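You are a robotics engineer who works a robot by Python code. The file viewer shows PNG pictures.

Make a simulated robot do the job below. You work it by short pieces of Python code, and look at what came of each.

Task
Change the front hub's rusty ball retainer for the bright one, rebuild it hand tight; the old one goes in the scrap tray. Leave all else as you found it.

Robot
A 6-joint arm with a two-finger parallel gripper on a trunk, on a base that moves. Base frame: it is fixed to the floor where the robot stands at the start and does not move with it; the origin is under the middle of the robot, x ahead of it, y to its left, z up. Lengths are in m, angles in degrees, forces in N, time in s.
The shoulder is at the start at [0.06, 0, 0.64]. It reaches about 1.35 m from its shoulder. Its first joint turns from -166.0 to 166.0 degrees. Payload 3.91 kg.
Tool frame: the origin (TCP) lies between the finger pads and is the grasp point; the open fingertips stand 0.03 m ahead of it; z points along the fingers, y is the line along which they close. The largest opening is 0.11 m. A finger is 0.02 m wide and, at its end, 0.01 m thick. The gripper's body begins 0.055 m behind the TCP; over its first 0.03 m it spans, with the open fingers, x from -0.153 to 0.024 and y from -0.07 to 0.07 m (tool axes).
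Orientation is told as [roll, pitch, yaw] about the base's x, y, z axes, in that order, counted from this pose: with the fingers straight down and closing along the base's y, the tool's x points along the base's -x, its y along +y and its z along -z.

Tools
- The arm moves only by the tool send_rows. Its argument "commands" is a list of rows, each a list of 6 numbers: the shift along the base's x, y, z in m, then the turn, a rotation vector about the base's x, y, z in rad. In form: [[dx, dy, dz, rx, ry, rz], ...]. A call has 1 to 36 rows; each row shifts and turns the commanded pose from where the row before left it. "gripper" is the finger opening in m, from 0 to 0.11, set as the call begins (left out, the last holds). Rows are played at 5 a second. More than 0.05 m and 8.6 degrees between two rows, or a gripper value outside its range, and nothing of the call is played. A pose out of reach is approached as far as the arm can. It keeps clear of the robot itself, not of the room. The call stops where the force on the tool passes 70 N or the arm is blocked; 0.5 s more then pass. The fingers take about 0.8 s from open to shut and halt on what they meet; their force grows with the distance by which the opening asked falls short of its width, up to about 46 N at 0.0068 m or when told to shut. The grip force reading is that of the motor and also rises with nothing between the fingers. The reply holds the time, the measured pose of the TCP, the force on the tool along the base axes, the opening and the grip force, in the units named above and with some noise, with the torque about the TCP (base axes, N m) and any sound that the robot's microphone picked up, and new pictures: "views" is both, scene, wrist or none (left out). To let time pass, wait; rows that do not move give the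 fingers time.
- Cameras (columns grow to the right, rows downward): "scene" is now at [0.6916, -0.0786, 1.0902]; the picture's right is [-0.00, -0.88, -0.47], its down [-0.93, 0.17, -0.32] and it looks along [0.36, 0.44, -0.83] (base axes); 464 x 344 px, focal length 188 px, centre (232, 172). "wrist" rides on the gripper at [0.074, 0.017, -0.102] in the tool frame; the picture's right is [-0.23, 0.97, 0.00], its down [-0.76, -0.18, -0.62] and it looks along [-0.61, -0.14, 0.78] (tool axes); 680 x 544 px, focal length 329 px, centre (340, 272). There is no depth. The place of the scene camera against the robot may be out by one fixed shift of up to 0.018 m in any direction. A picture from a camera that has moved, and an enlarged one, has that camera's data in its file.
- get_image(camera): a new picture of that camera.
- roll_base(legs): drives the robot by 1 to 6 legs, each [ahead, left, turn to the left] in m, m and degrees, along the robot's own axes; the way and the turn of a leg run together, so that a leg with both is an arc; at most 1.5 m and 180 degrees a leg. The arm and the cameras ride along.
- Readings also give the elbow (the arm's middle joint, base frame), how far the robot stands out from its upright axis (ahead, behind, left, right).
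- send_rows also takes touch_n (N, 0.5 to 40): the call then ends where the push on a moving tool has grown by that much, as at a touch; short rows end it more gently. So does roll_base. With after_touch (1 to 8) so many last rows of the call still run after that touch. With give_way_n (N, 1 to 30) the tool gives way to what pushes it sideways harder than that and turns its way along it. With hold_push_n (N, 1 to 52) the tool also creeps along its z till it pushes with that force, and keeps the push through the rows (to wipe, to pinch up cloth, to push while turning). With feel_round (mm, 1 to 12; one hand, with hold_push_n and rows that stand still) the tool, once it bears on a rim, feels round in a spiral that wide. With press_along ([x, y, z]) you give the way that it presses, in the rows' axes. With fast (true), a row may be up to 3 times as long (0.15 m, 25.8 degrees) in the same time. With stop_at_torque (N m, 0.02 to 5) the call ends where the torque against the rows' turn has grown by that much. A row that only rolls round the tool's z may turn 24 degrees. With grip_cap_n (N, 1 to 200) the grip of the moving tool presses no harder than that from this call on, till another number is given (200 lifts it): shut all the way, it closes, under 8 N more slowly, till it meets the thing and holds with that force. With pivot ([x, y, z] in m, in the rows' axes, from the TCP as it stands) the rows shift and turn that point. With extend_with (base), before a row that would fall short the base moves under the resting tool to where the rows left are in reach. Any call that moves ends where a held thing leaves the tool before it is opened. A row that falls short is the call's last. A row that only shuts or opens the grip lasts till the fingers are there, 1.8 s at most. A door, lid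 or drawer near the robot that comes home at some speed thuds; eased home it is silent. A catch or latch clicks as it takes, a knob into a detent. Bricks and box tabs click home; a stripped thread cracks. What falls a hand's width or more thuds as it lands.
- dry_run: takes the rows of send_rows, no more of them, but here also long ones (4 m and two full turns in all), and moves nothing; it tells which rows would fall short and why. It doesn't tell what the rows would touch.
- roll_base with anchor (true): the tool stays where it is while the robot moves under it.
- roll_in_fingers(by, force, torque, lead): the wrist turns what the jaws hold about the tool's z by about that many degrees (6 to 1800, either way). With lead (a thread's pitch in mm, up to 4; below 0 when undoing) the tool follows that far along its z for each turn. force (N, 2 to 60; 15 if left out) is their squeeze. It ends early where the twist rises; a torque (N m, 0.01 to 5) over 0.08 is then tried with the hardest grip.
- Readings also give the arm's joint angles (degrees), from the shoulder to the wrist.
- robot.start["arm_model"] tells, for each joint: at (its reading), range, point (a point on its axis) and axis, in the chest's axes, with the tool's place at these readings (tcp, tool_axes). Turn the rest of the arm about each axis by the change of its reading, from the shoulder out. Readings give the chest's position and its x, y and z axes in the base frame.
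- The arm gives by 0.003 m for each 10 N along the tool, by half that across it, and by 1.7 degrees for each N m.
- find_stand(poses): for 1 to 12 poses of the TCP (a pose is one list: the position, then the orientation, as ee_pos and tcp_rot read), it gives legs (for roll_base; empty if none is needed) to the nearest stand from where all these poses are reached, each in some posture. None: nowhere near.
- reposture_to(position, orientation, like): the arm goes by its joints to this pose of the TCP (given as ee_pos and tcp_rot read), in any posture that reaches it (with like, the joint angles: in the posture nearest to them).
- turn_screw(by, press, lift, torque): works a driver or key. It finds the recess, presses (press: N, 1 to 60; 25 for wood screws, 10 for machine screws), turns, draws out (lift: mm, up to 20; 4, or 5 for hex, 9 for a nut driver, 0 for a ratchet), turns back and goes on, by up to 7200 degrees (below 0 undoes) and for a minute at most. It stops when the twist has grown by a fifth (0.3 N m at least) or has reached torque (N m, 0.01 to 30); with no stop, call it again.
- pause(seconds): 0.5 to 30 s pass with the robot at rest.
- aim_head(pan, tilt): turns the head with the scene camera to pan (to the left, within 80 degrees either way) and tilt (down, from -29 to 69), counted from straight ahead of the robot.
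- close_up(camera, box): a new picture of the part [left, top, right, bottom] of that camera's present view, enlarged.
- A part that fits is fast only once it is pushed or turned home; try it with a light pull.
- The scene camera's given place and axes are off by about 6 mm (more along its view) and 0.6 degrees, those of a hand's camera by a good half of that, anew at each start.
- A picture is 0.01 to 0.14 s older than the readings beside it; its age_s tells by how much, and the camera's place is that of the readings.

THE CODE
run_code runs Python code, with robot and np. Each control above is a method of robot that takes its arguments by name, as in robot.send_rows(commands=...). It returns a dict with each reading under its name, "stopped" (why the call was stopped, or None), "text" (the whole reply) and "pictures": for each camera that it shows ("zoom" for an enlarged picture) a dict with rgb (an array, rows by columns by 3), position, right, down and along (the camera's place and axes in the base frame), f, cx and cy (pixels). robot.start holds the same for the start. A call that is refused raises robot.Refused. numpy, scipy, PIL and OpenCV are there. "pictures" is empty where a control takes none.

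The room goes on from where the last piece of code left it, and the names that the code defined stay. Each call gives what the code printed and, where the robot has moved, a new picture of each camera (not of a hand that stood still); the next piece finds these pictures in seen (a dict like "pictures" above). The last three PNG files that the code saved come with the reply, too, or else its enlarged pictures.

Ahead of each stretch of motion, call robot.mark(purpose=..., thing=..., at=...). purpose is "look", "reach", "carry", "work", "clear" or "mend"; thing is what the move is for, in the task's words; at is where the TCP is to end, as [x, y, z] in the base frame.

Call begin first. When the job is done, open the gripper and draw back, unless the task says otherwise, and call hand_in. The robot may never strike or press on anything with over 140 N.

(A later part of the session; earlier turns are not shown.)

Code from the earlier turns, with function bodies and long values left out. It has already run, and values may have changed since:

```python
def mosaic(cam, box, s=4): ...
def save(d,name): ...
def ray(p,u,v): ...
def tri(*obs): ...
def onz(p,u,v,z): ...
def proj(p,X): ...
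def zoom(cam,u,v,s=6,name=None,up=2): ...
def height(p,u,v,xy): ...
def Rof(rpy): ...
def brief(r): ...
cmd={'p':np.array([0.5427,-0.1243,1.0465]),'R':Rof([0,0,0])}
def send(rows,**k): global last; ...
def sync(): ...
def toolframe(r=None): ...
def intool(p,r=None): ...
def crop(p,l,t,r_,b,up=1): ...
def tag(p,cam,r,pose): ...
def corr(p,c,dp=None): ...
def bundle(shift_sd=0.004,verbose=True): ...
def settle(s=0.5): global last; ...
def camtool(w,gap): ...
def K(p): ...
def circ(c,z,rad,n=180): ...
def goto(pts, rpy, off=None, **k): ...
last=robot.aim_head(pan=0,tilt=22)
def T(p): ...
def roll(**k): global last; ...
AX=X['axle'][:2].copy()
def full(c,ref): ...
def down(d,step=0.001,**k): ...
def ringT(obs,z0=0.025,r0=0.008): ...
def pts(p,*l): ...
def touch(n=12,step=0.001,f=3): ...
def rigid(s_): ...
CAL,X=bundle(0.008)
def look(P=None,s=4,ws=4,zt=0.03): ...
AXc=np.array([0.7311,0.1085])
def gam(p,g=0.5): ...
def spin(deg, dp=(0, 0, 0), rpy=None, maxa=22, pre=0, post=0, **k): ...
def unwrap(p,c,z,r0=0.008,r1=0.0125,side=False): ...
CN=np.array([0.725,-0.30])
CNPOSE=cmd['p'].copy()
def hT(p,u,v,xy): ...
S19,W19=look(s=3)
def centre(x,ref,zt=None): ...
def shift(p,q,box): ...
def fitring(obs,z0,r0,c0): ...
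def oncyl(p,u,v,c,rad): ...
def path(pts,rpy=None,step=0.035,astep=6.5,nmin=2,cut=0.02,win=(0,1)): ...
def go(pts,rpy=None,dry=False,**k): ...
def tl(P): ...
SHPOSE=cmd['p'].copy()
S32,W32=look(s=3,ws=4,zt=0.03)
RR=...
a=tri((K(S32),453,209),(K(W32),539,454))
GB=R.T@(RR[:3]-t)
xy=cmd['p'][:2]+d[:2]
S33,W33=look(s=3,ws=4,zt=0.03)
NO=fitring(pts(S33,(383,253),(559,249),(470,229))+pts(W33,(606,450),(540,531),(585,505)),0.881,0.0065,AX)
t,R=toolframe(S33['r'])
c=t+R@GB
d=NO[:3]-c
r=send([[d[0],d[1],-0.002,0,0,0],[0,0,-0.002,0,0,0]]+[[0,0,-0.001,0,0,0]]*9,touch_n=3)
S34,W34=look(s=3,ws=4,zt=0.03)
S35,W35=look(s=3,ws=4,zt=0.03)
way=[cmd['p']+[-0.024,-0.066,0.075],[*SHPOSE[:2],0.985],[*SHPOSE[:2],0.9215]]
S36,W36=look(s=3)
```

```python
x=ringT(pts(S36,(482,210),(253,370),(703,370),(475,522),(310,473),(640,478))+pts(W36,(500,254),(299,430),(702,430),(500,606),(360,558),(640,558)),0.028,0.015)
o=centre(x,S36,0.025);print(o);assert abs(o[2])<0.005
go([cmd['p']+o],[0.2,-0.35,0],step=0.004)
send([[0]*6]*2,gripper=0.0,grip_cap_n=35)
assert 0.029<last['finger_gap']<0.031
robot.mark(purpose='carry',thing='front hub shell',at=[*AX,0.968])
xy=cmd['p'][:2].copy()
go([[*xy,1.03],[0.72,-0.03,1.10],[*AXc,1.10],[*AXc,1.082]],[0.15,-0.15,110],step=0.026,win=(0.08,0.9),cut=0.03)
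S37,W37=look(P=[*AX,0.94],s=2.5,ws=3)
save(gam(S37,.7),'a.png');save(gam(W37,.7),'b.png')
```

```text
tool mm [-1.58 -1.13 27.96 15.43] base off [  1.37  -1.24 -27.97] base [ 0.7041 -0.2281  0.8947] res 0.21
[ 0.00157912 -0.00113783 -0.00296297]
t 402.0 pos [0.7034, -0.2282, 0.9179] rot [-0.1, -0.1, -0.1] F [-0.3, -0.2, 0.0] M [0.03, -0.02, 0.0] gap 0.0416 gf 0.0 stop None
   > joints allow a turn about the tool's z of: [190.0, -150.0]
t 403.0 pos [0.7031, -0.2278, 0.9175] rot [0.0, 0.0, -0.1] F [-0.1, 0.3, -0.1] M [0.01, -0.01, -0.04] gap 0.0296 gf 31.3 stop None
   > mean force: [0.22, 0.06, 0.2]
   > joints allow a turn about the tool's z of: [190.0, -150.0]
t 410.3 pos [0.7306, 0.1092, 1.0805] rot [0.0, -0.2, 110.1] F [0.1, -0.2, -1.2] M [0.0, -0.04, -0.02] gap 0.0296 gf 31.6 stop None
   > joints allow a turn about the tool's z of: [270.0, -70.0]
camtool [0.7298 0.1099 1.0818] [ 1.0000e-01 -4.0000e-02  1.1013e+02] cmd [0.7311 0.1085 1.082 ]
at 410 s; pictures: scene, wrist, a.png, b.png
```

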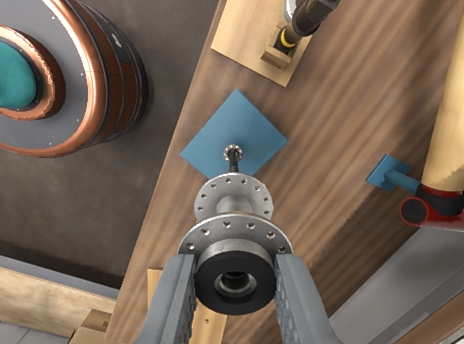

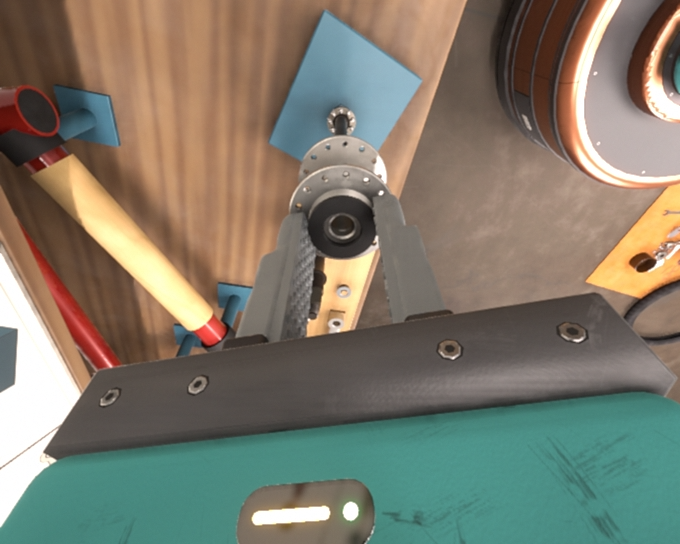

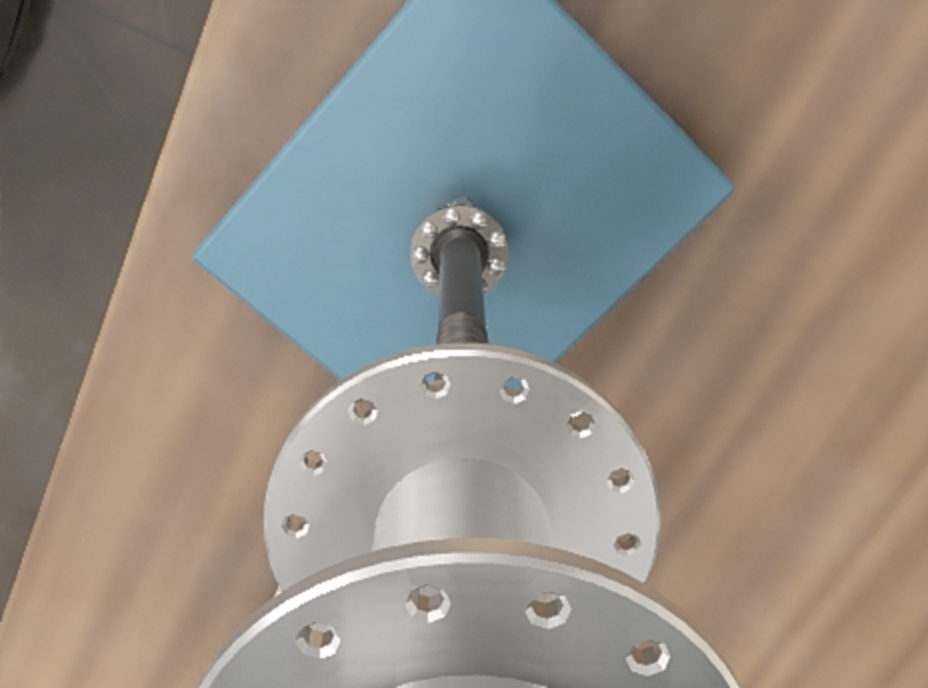

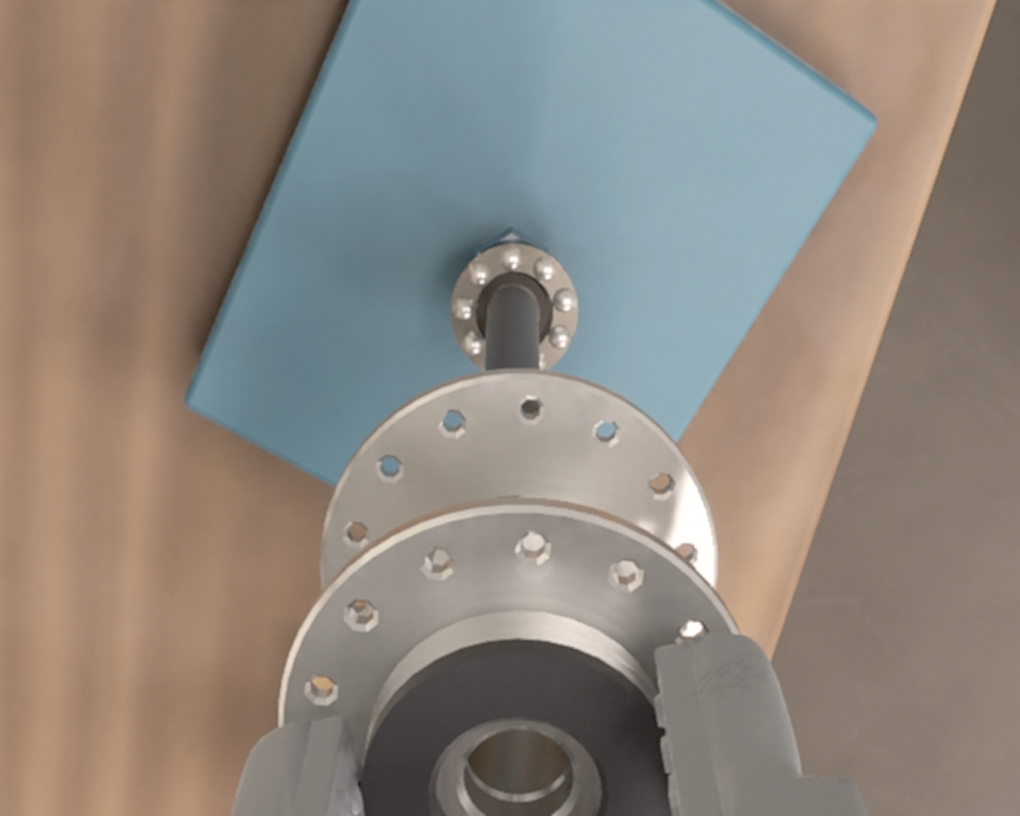

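```python
print('lower flange');xl=ringT(pts(S37,(463,349),(265,520),(659,520),(335,391),(590,388))+pts(W37,(520,374),(323,570),(716,570),(385,428),(655,428)),0.08,0.025)
print('retainer');xr=ringT(pts(S37,(410,252),(510,252),(460,205),(437,293),(487,290))+pts(W37,(451,310),(579,310),(515,243),(483,367),(548,366)),0.2,0.012)
print('A',tri((K(S37),194,258),(K(W37),877,124)),X['A'].round(4))
print('D',tri((K(S37),734,187),(K(W37['full']),0,0)) if False else '', onz(K(S37),734,187,0.8495),X['C'].round(4),onz(K(W37),186,403,0.8495))
A,B=look(s=3,ws=4)
save(gam(A,.7),'a.png');save(gam(B,.7),'b.png')
```

```text
lower flange
tool mm [ 0.17  0.19 75.94 24.77] base off [ -0.26  -0.22 -75.94] base [0.7295 0.1097 1.0059] res 0.18
retainer
tool mm [ 1.400e-01 -3.400e-01  2.019e+02  1.224e+01] base off [-2.000e-02 -1.000e-02 -2.019e+02] base [0.7297 0.1099 0.8799] res 0.57
A (array([0.6622, 0.0745, 0.85  ]), [0.0003, 0.0003]) [0.6626 0.0736 0.8504]
D  [0.7981 0.1453 0.8495] [0.7993 0.1444 0.8493] [0.7981 0.1449 0.8495]
camtool [0.7298 0.1099 1.0818] [ 1.0000e-01 -4.0000e-02  1.1013e+02] cmd [0.7311 0.1085 1.082 ]
at 410 s; pictures: a.png, b.png
```

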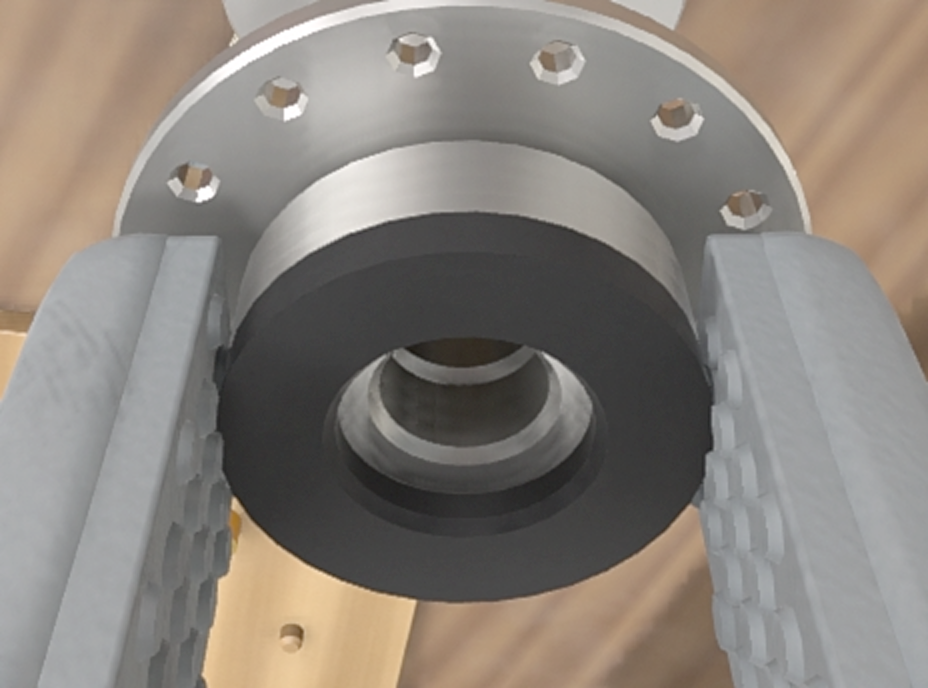

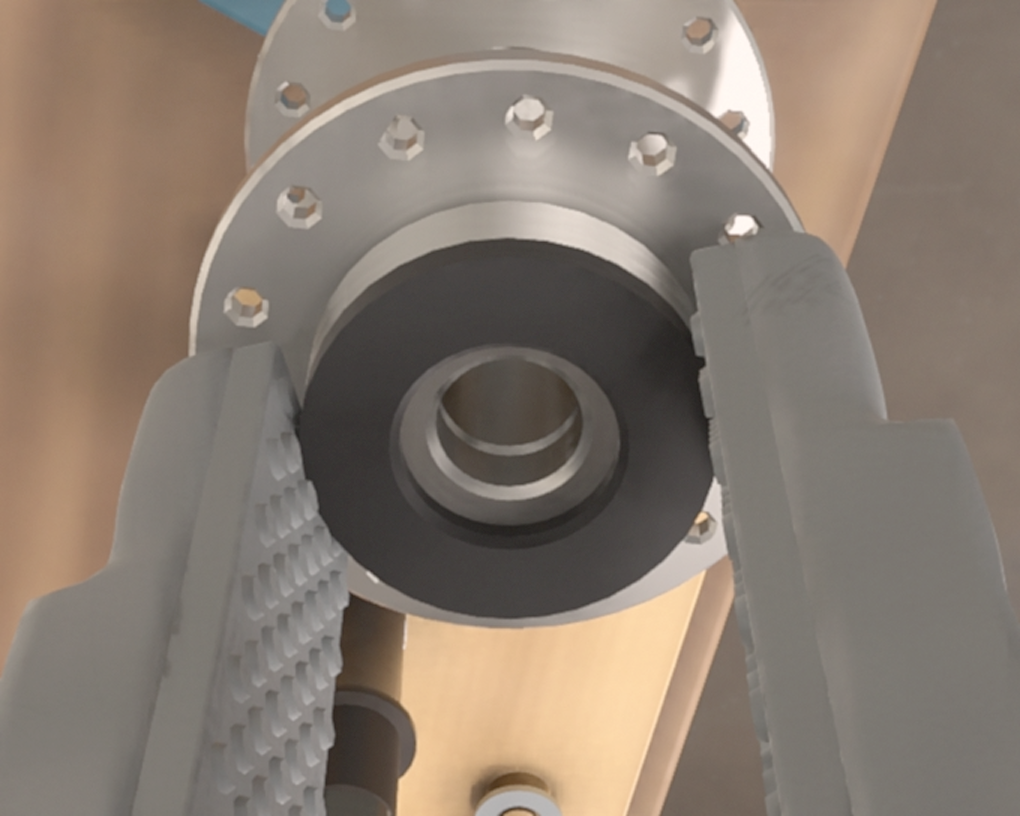

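```python
xy=cmd['p'][:2]+[0.0002,0.0002]
go([[*xy,0.973]],step=0.007,touch_n=6)
touch(11,f=4)
S38,W38=look(s=3)
save(gam(S38,.7),'a.png');save(gam(W38,.7),'b.png')
```

```text
t 416.1 pos [0.7304, 0.1081, 0.9723] rot [0.0, -0.2, 110.1] F [0.8, -0.1, -0.6] M [0.05, 0.05, -0.02] gap 0.0296 gf 31.0 stop None
   > joints allow a turn about the tool's z of: [270.0, -70.0]
t 418.8 pos [0.7306, 0.108, 0.9646] rot [0.0, -0.2, 110.1] F [0.0, 0.6, 0.6] M [0.01, -0.04, 0.0] gap 0.0296 gf 31.7 stop stopped in row 11: the force on the tool changed by as much as was asked; the commanded pose now lies on the row's line, as far along as the tool got
   > joints allow a turn about the tool's z of: [270.0, -70.0]
   > stopped in row 11: the force on the tool changed by as much as was asked; the commanded pose now lies on the row's line, as far along as the tool got
camtool [0.7301 0.1084 0.966 ] [7.0000e-02 8.0000e-02 1.1014e+02] cmd [0.7313 0.1087 0.9646]
at 419 s; pictures: scene, wrist, a.png, b.png
```

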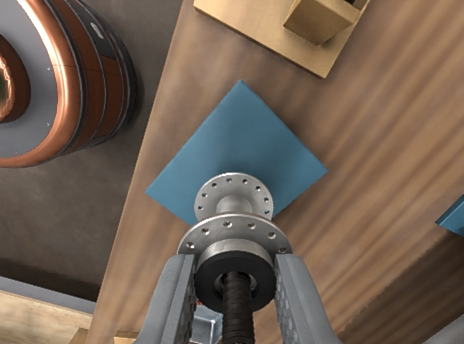

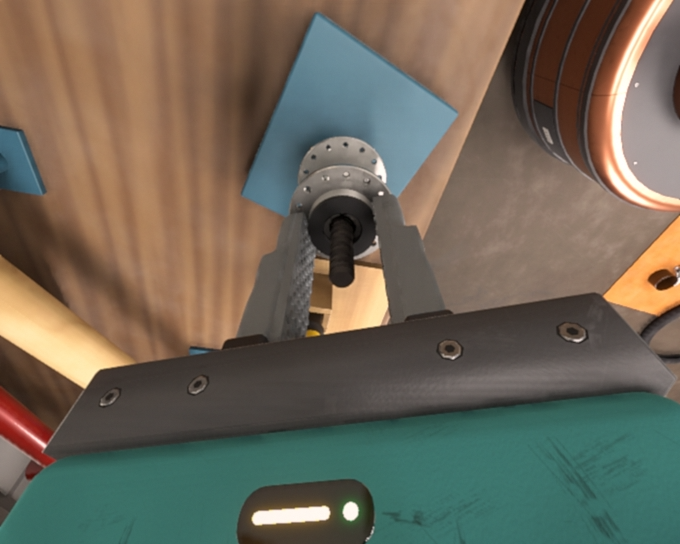

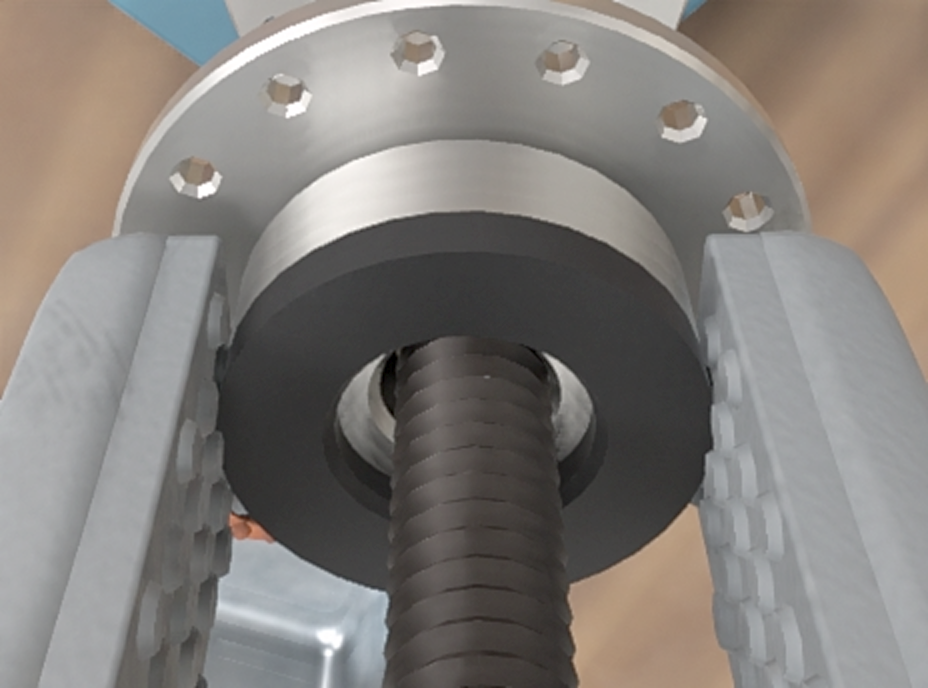

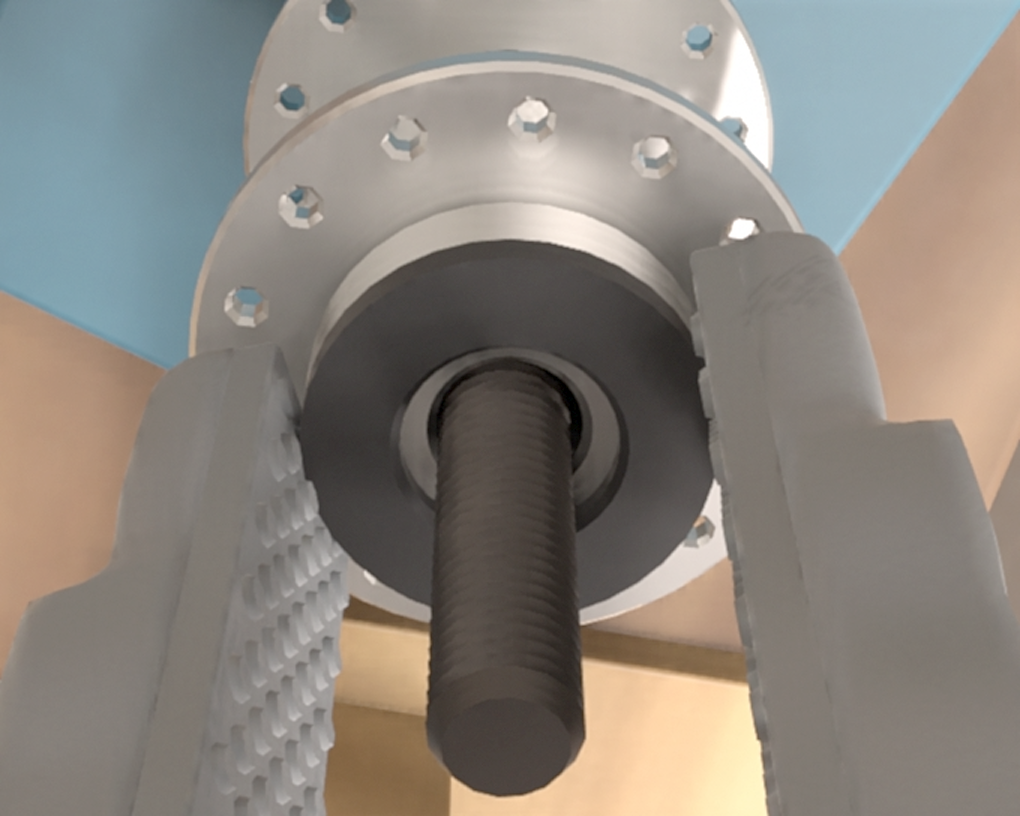

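```python
x=ringT(pts(S38,(470,251),(220,430),(712,430),(386,591),(572,584))+pts(W38,(510,256),(302,440),(715,440),(428,602),(580,608)),0.024,0.015)
h_now=x[2]*1000-hT(W38,506,747,x[:2])[2];h_old=28.17-hT(W19,525,685,[0.00037,0.00089])[2]
print('axle above cap now',h_now,'before',h_old)
assert abs(h_now-h_old)<1.0
robot.mark(purpose='clear',thing='front hub shell',at=[*AX,1.03])
send([[0]*6],gripper=0.04)
S39,W39=look(s=3)
robot.mark(purpose='reach',thing='front hub cone',at=list(CNPOSE))
xy=cmd['p'][:2].copy()
go([[*xy,1.045],[0.73,-0.05,1.03],[*CN,0.94],[*CN,0.8665]],[0,0,130],step=0.03,cut=0.025)
S40,W40=look(s=3)
save(gam(S40,.7),'a.png');save(gam(W40,.7),'b.png')
```

```text
tool mm [ 0.4  -0.03 23.44 15.33] base off [  0.14  -0.41 -23.44] base [0.7302 0.108  0.9425] res 0.22
axle above cap now 34.22223263989122 before 33.21
Traceback (most recent call last):
  File "code64", line 5, in <module>
    assert abs(h_now-h_old)<1.0
           ^^^^^^^^^^^^^^^^^^^^
AssertionError
at 419 s; pictures: none, as the robot has not moved
```

```python
robot.mark(purpose='clear',thing='front hub shell',at=[*AX,1.03])
send([[0]*6],gripper=0.04)
robot.mark(purpose='reach',thing='front hub cone',at=list(CNPOSE))
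xy=cmd['p'][:2].copy()
go([[*xy,1.045],[0.73,-0.05,1.03],[*CN,0.94],[*CN,0.8665]],[0,0,130],step=0.03,cut=0.025)
S40,W40=look(s=3)
save(gam(S40,.7),'a.png');save(gam(W40,.7),'b.png')
```

```text
t 419.3 pos [0.7298, 0.1071, 0.9661] rot [0.1, -0.1, 110.1] F [0.5, 0.9, 0.2] M [-0.03, -0.04, -0.01] gap 0.0397 gf 0.0 stop None
   > mean force: [0.07, 0.03, 0.26]
   > joints allow a turn about the tool's z of: [270.0, -70.0]
t 426.2 pos [0.7229, -0.3011, 0.8675] rot [-0.4, -0.2, 129.9] F [-0.3, 0.0, 0.1] M [-0.03, 0.04, -0.01] gap 0.0397 gf 0.0 stop None
   > joints allow a turn about the tool's z of: [320.0, -10.0]
camtool [ 0.7242 -0.2998  0.8681] [ -0.41  -0.14 129.83] cmd [ 0.725  -0.3     0.8665]
at 426 s; pictures: scene, wrist, a.png, b.png
```

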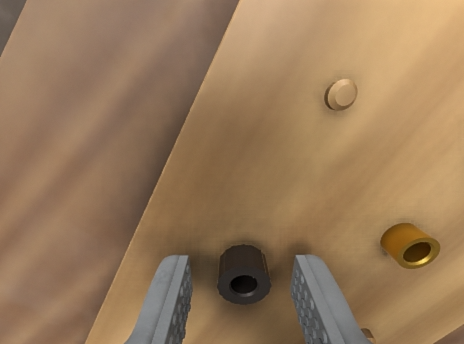

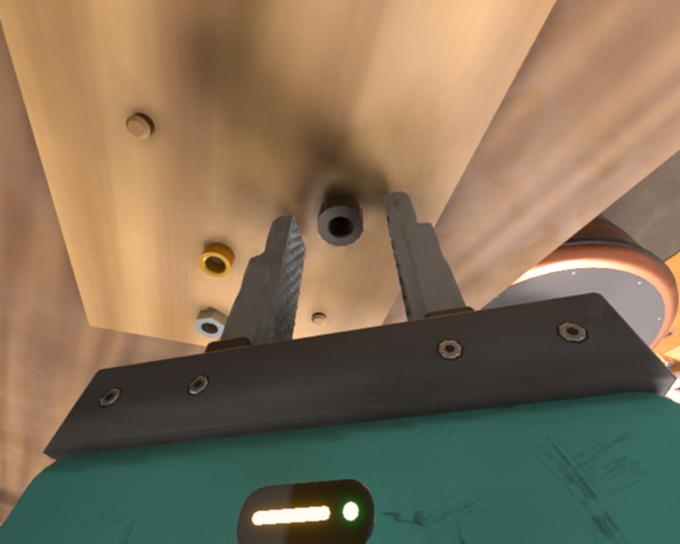

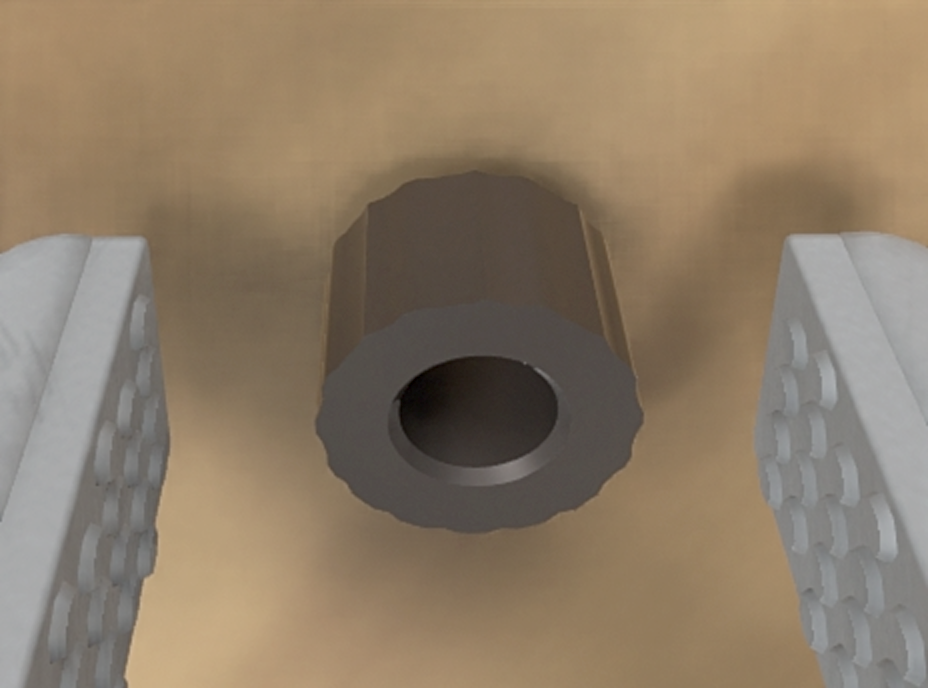

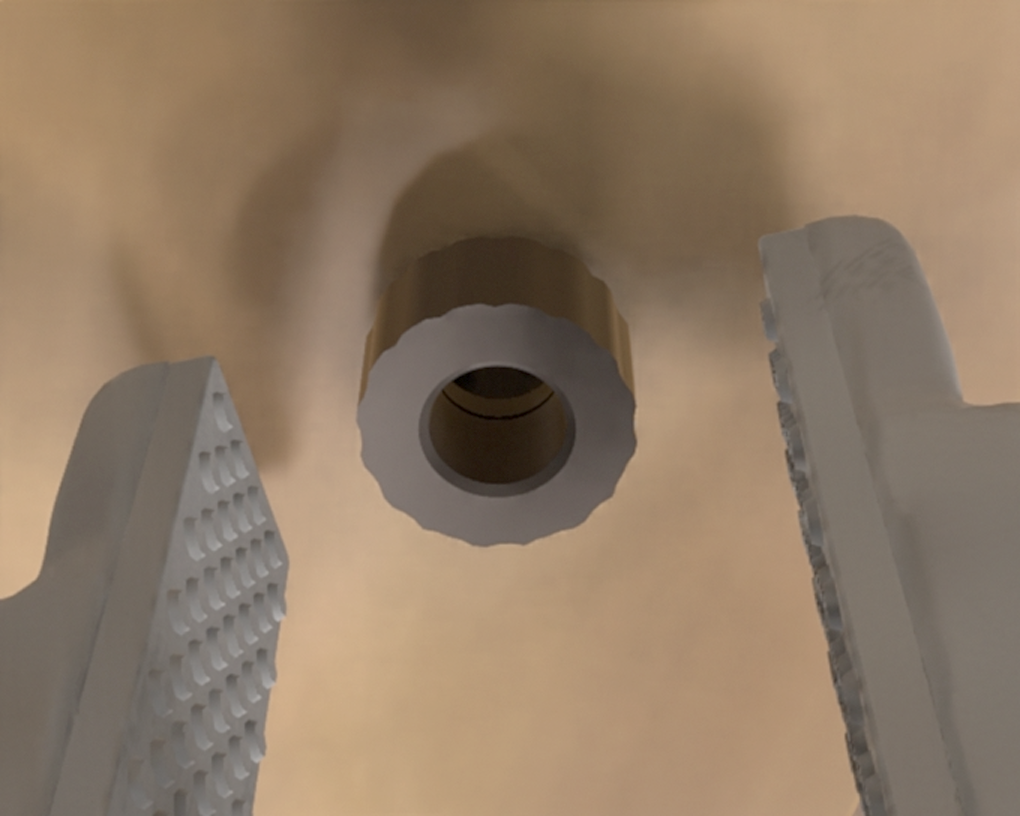

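```python
x=ringT(pts(S40,(482,354),(387,420),(572,420),(478,486))+pts(W40,(498,361),(418,430),(577,430),(498,497)),0.024,0.006)
o=centre(x,S40,0.0225);print(o);assert abs(o[2])<0.005
go([cmd['p']+o],[0.35,0.1,130],step=0.004,gripper=0.028)
send([[0]*6]*2,gripper=0.0,grip_cap_n=25)
assert 0.019<last['finger_gap']<0.021
robot.mark(purpose='carry',thing='front hub cone',at=[*AX,0.982])
xy=cmd['p'][:2].copy()
go([[*xy,0.94],[0.73,-0.05,1.04],[*AXc,1.047],[*AXc,1.024]],[0.2,0,157],step=0.03,cut=0.025,win=(0.05,0.9))
S41,W41=look(s=3,zt=0.04)
save(gam(S41,.6),'a.png');save(gam(W41,.6),'b.png')
```

```text
tool mm [ 1.06 -0.75 25.16  5.91] base off [  1.36  -0.17 -25.16] base [ 0.7256 -0.3     0.8429] res 0.07
[ 0.00125995 -0.00033558 -0.00266281]
t 427.1 pos [0.7249, -0.2999, 0.8658] rot [0.1, 0.1, 129.9] F [0.0, -0.7, 0.8] M [0.03, -0.01, 0.02] gap 0.0276 gf 0.0 stop None
   > joints allow a turn about the tool's z of: [320.0, -10.0]
t 428.1 pos [0.7259, -0.3, 0.8638] rot [0.1, -0.1, 129.9] F [0.2, 0.4, -0.6] M [-0.01, 0.03, 0.02] gap 0.02 gf 22.0 stop None
   > mean force: [0.19, 0.31, 0.01]
   > joints allow a turn about the tool's z of: [320.0, -10.0]
t 434.4 pos [0.7299, 0.1074, 1.0245] rot [-0.2, 0.2, 157.0] F [-0.1, -0.2, -1.6] M [0.03, 0.01, -0.01] gap 0.02 gf 22.2 stop None
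   > joints allow a turn about the tool's z of: [320.0, -20.0]
camtool [0.7306 0.1084 1.0258] [ -0.22   0.28 157.03] cmd [0.7311 0.1085 1.024 ]
at 434 s; pictures: scene, wrist, a.png, b.png
```

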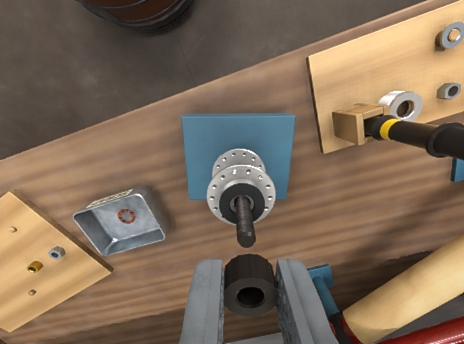

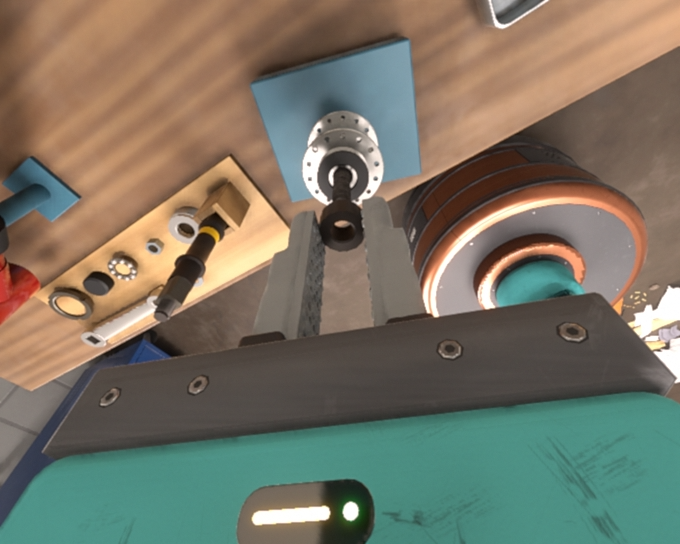

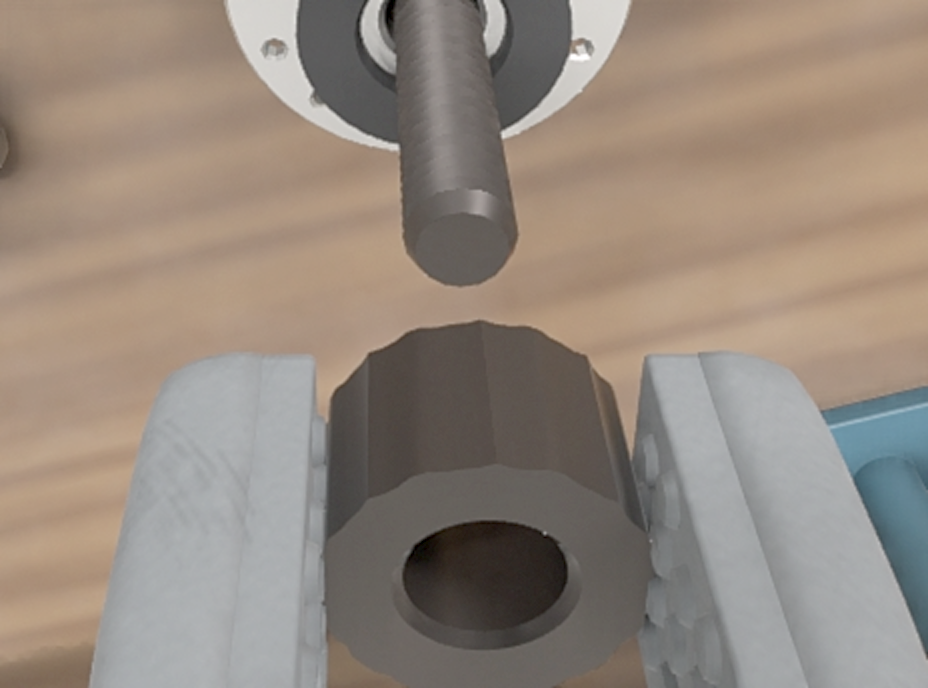

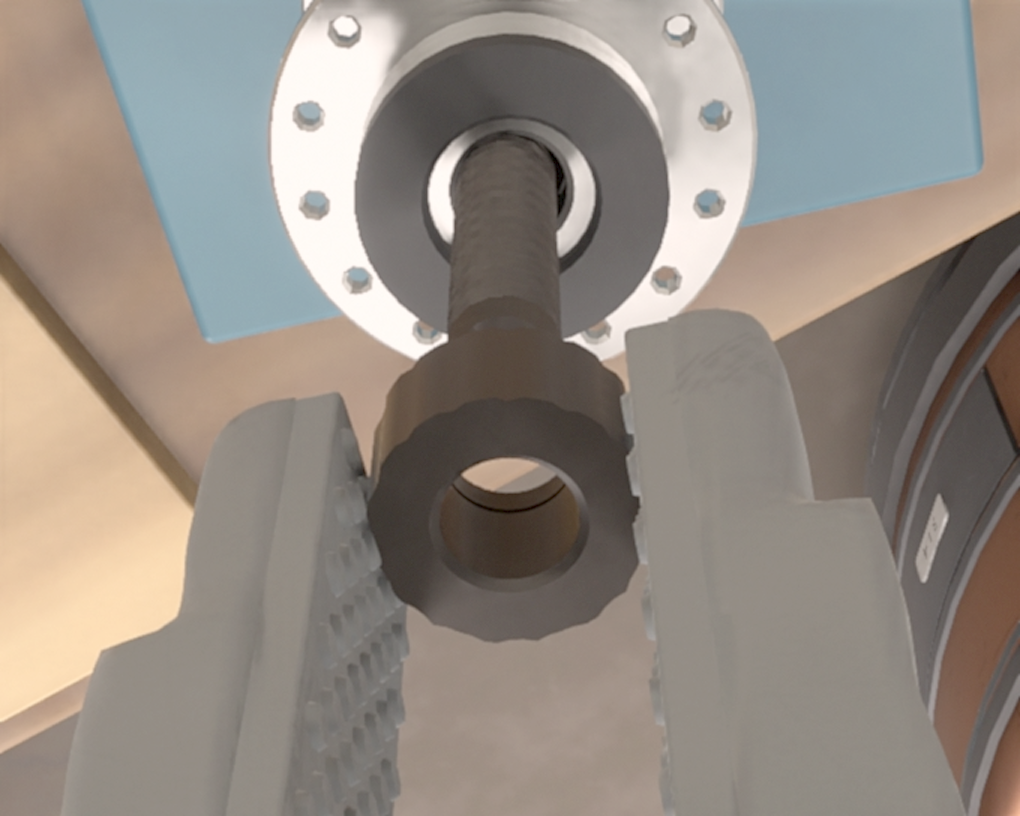

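```python
xc=ringT(pts(S41,(488,519),(391,585),(580,585),(485,650))+pts(W41,(510,452),(429,523),(590,523),(510,591)),0.022,0.006)
xa=ringT(pts(S41,(463,212),(416,250),(510,250),(463,287))+pts(W41,(504,327)),0.048,0.0035)
t,R=toolframe(S41['r']);d=R@(xa[:3]-(xc[:3]+[0,0,0.014]));print(d)
assert np.abs(d[:2]).max()<0.002 and -0.016<d[2]<-0.008
xy=cmd['p'][:2]+d[:2]
go([[*xy,cmd['p'][2]-0.007],[*xy,0.988]],[0.35,-0.2,157],step=0.006,cut=0.003,win=(0,0.3),touch_n=5)
touch(12,f=4)
S42,W42=look(s=3)
save(gam(S42,.6),'a.png');save(gam(W42,.6),'b.png')
```

```text
tool mm [ 0.52  0.05 21.67  5.88] base off [  0.58  -0.21 -21.67] base [0.7312 0.1082 1.0041] res 0.1
tool mm [-1.08 -0.55 48.86  3.93] base off [ -0.48   1.01 -48.86] base [0.7301 0.1094 0.9769] res 0.01
[-0.00114994  0.00120213 -0.01318801]
t 436.8 pos [0.7304, 0.1089, 0.9962] rot [-0.1, -0.5, 157.1] F [1.8, -0.4, -2.1] M [0.01, -0.07, 0.0] gap 0.02 gf 22.2 stop stopped in row 9: the force on the tool changed by as much as was asked; the commanded pose now lies on the row's line, as far along as the tool got
   > joints allow a turn about the tool's z of: [320.0, -20.0]
   > stopped in row 9: the force on the tool changed by as much as was asked; the commanded pose now lies on the row's line, as far along as the tool got
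Traceback (most recent call last):
  File "code67", line 7, in <module>
    go([[*xy,cmd['p'][2]-0.007],[*xy,0.988]],[0.35,-0.2,157],step=0.006,cut=0.003,win=(0,0.3),touch_n=5)
    ~~^^^^^^^^^^^^^^^^^^^^^^^^^^^^^^^^^^^^^^^^^^^^^^^^^^^^^^^^^^^^^^^^^^^^^^^^^^^^^^^^^^^^^^^^^^^^^^^^^^
  File "code51", line 25, in go
    assert r['stopped'] is None and 'out of reach' not in r['text']
           ^^^^^^^^^^^^^^^^^^^^^^^^^^^^^^^^^^^^^^^^^^^^^^^^^^^^^^^^
AssertionError
at 437 s; pictures: scene, wrist
```

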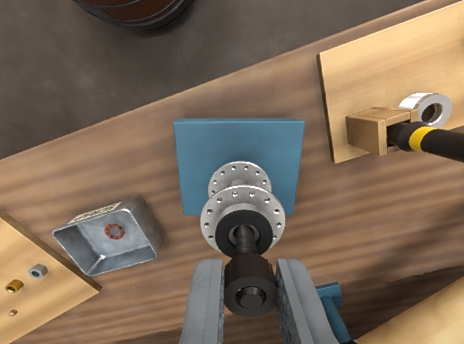

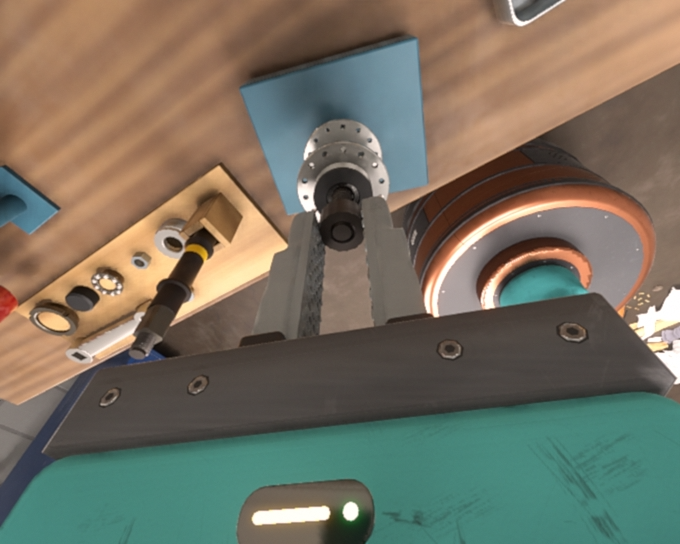

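```python
settle()
S42,W42=look(s=5,ws=6,zt=0.025)
save(gam(S42,.6),'a.png');save(gam(W42,.6),'b.png')
```

```text
t 437.3 pos [0.7303, 0.1089, 0.9963] rot [-0.2, -0.3, 157.0] F [5.5, -0.9, -0.8] M [0.02, -0.07, 0.0] gap 0.02 gf 22.2 stop None
   > mean force: [3.87, -0.2, -1.37]
camtool [0.7285 0.1095 0.996 ] [-2.200e-01 -1.200e-01  1.571e+02] cmd [0.73   0.1097 0.988 ]
at 437 s; pictures: scene, wrist, a.png, b.png
```

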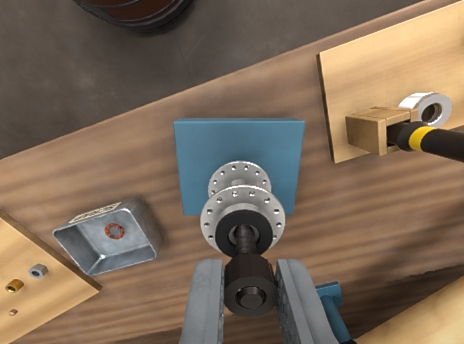

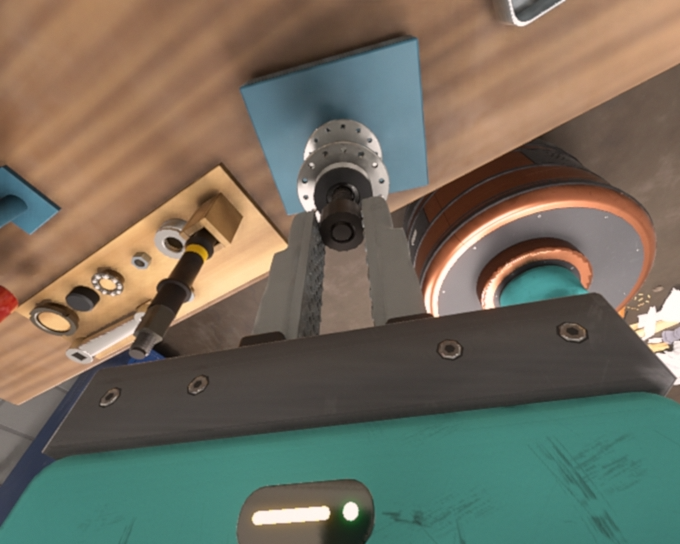

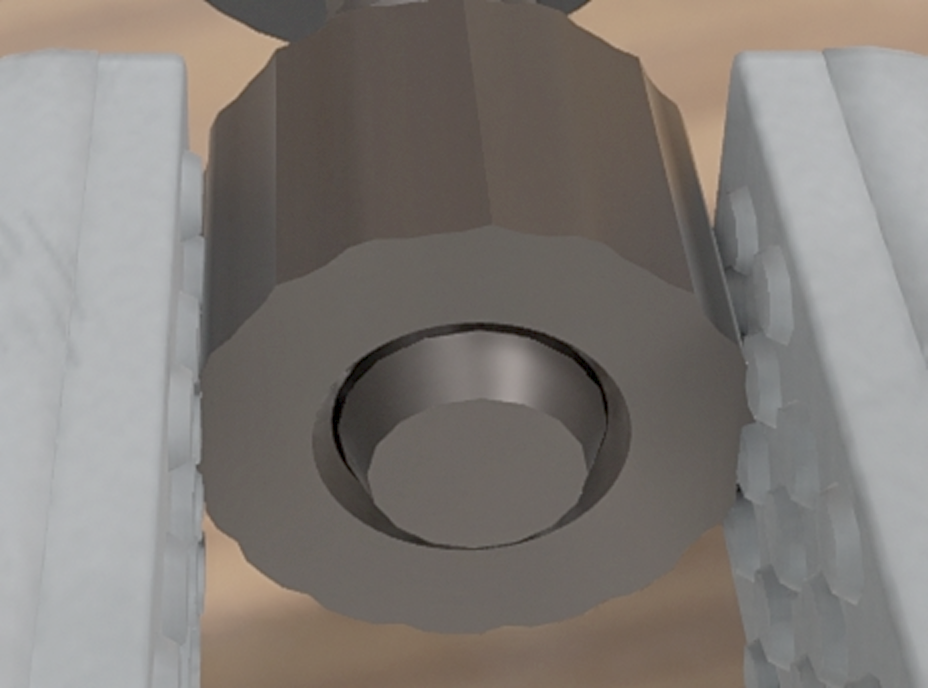

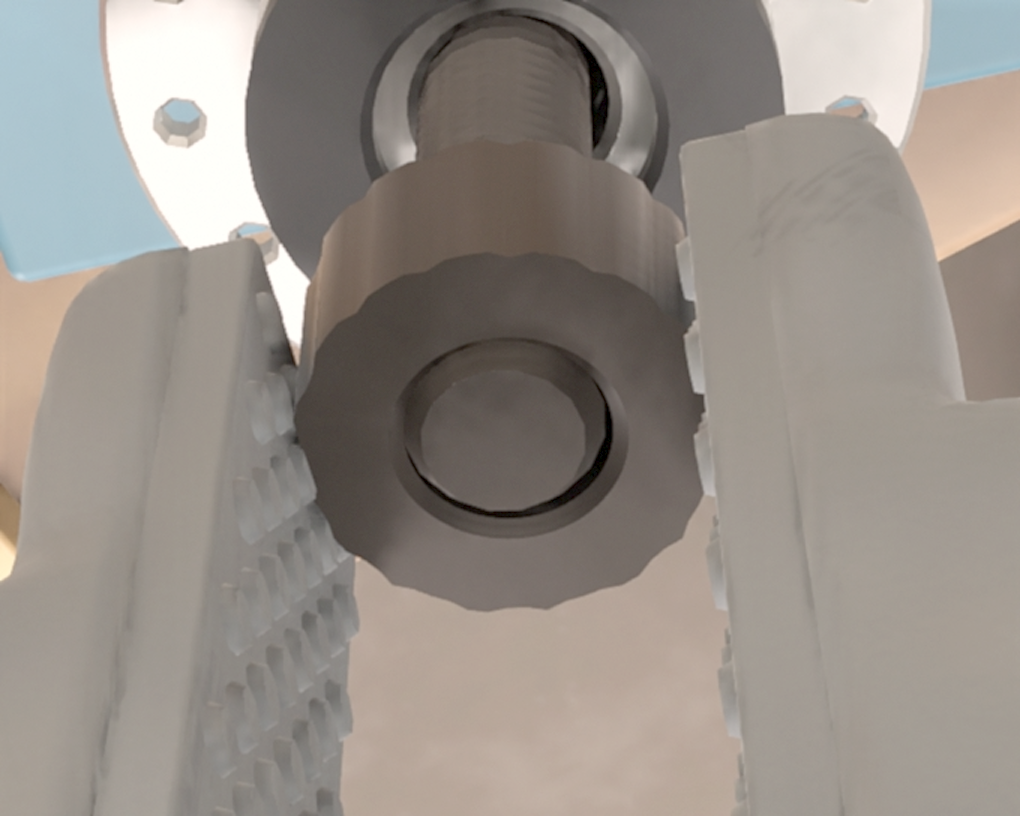

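```python
cmd['p'][2]=0.9955
send([[0.0008,-0.0001,0,0,0,0]]+[[0,0,-0.003,0,0,0]]*3)
touch(12,f=4)
S43,W43=look(s=3)
save(gam(S43,.6),'a.png');save(gam(W43,.6),'b.png')
```

```text
t 438.5 pos [0.7292, 0.1079, 0.989] rot [-0.1, -0.3, 157.0] F [2.0, -0.1, 0.9] M [-0.06, -0.04, -0.01] gap 0.02 gf 22.5 stop None
   > joints allow a turn about the tool's z of: [320.0, -20.0]
t 441.0 pos [0.7298, 0.1095, 0.9803] rot [-0.2, -0.4, 157.1] F [1.9, 0.4, -1.3] M [-0.03, -0.03, -0.02] gap 0.02 gf 22.3 stop stopped in row 10: the force on the tool changed by as much as was asked; the commanded pose now lies on the row's line, as far along as the tool got
   > joints allow a turn about the tool's z of: [320.0, -20.0]
   > stopped in row 10: the force on the tool changed by as much as was asked; the commanded pose now lies on the row's line, as far along as the tool got
camtool [0.7304 0.1102 0.9806] [ -0.24  -0.22 157.01] cmd [0.7308 0.1096 0.9797]
at 441 s; pictures: scene, wrist, a.png, b.png
```

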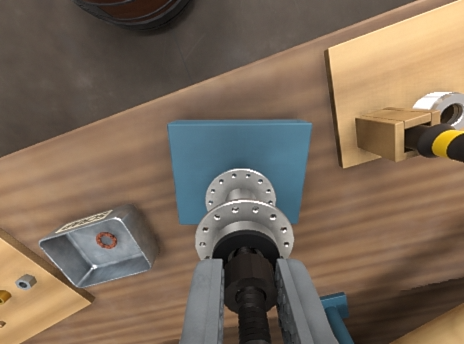

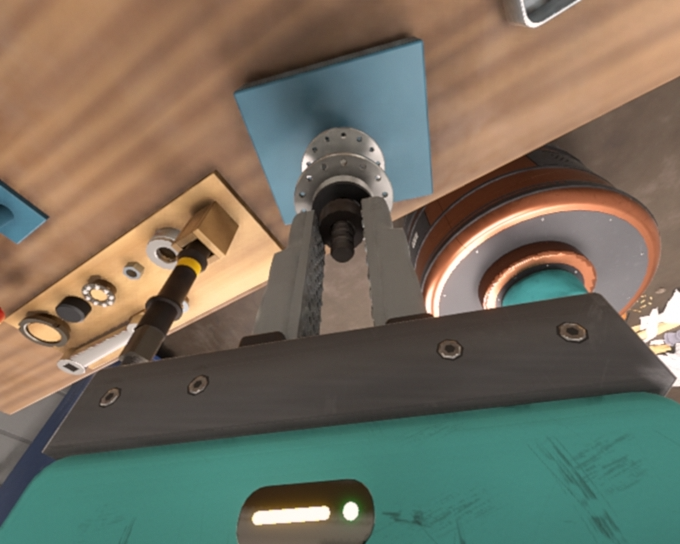

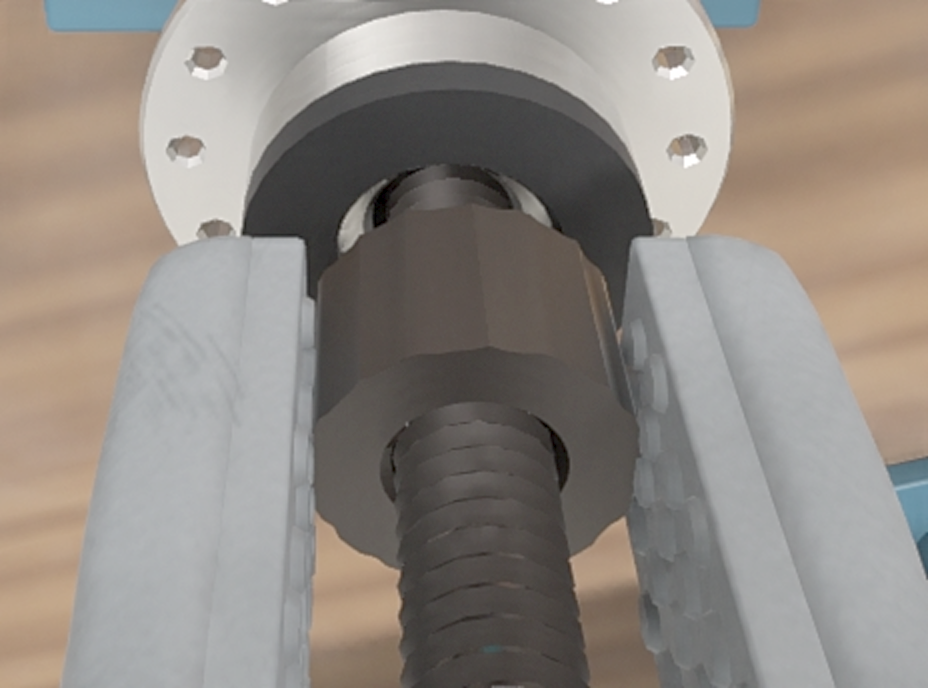

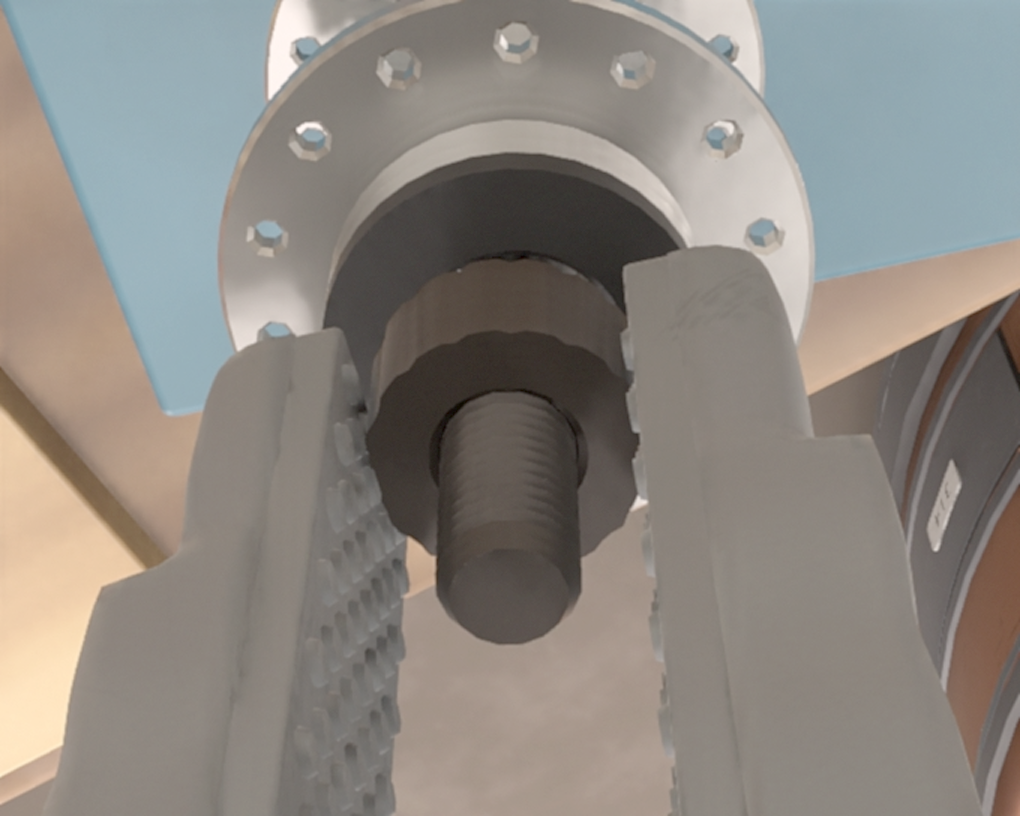

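```python
print('cap');xcap=ringT(pts(S43,(450,89),(243,237),(654,237))+pts(W43,(512,168),(324,335),(400,205),(625,203)),0.038,0.015)
print('cone top above cap',xcap[2]*1000-21.67)
robot.mark(purpose='work',thing='front hub cone',at=[*AX,0.976])
send([[0.0005,-0.0001,-0.001,0,0,0]],grip_cap_n=200)
roll(by=720,force=25,lead=1.0)
S44,W44=look(s=3)
save(gam(S44,.6),'a.png');save(gam(W44,.6),'b.png')
```

```text
cap
tool mm [ 0.35  0.51 37.85 15.29] base off [  0.06  -0.4  -37.85] base [0.7304 0.1098 0.9427] res 0.18
cone top above cap 16.176108707535107
t 441.6 pos [0.7299, 0.1096, 0.9803] rot [0.1, -0.3, 157.1] F [-3.7, -1.1, 0.3] M [0.14, -0.06, 0.0] gap 0.0199 gf 44.9 stop None
   > joints allow a turn about the tool's z of: [320.0, -20.0]
t 468.7 pos [0.7299, 0.108, 0.978] rot [-0.2, 0.5, -23.4] F [-0.8, 0.0, 1.6] M [0.01, 0.01, 0.03] gap 0.0315 gf 0.0 stop None
   > mean force: [0.73, 0.13, -1.09]
   > fingers rolled: 720.0
   > strokes: 5
[-9.2, 8.0, 0.0, 90.4, 0.2, 82.0, 32.5]
camtool [0.7311 0.1086 0.9785] [ -0.14   0.69 -23.37] cmd [0.7313 0.1095 0.9787]
at 469 s; pictures: scene, wrist, a.png, b.png
```

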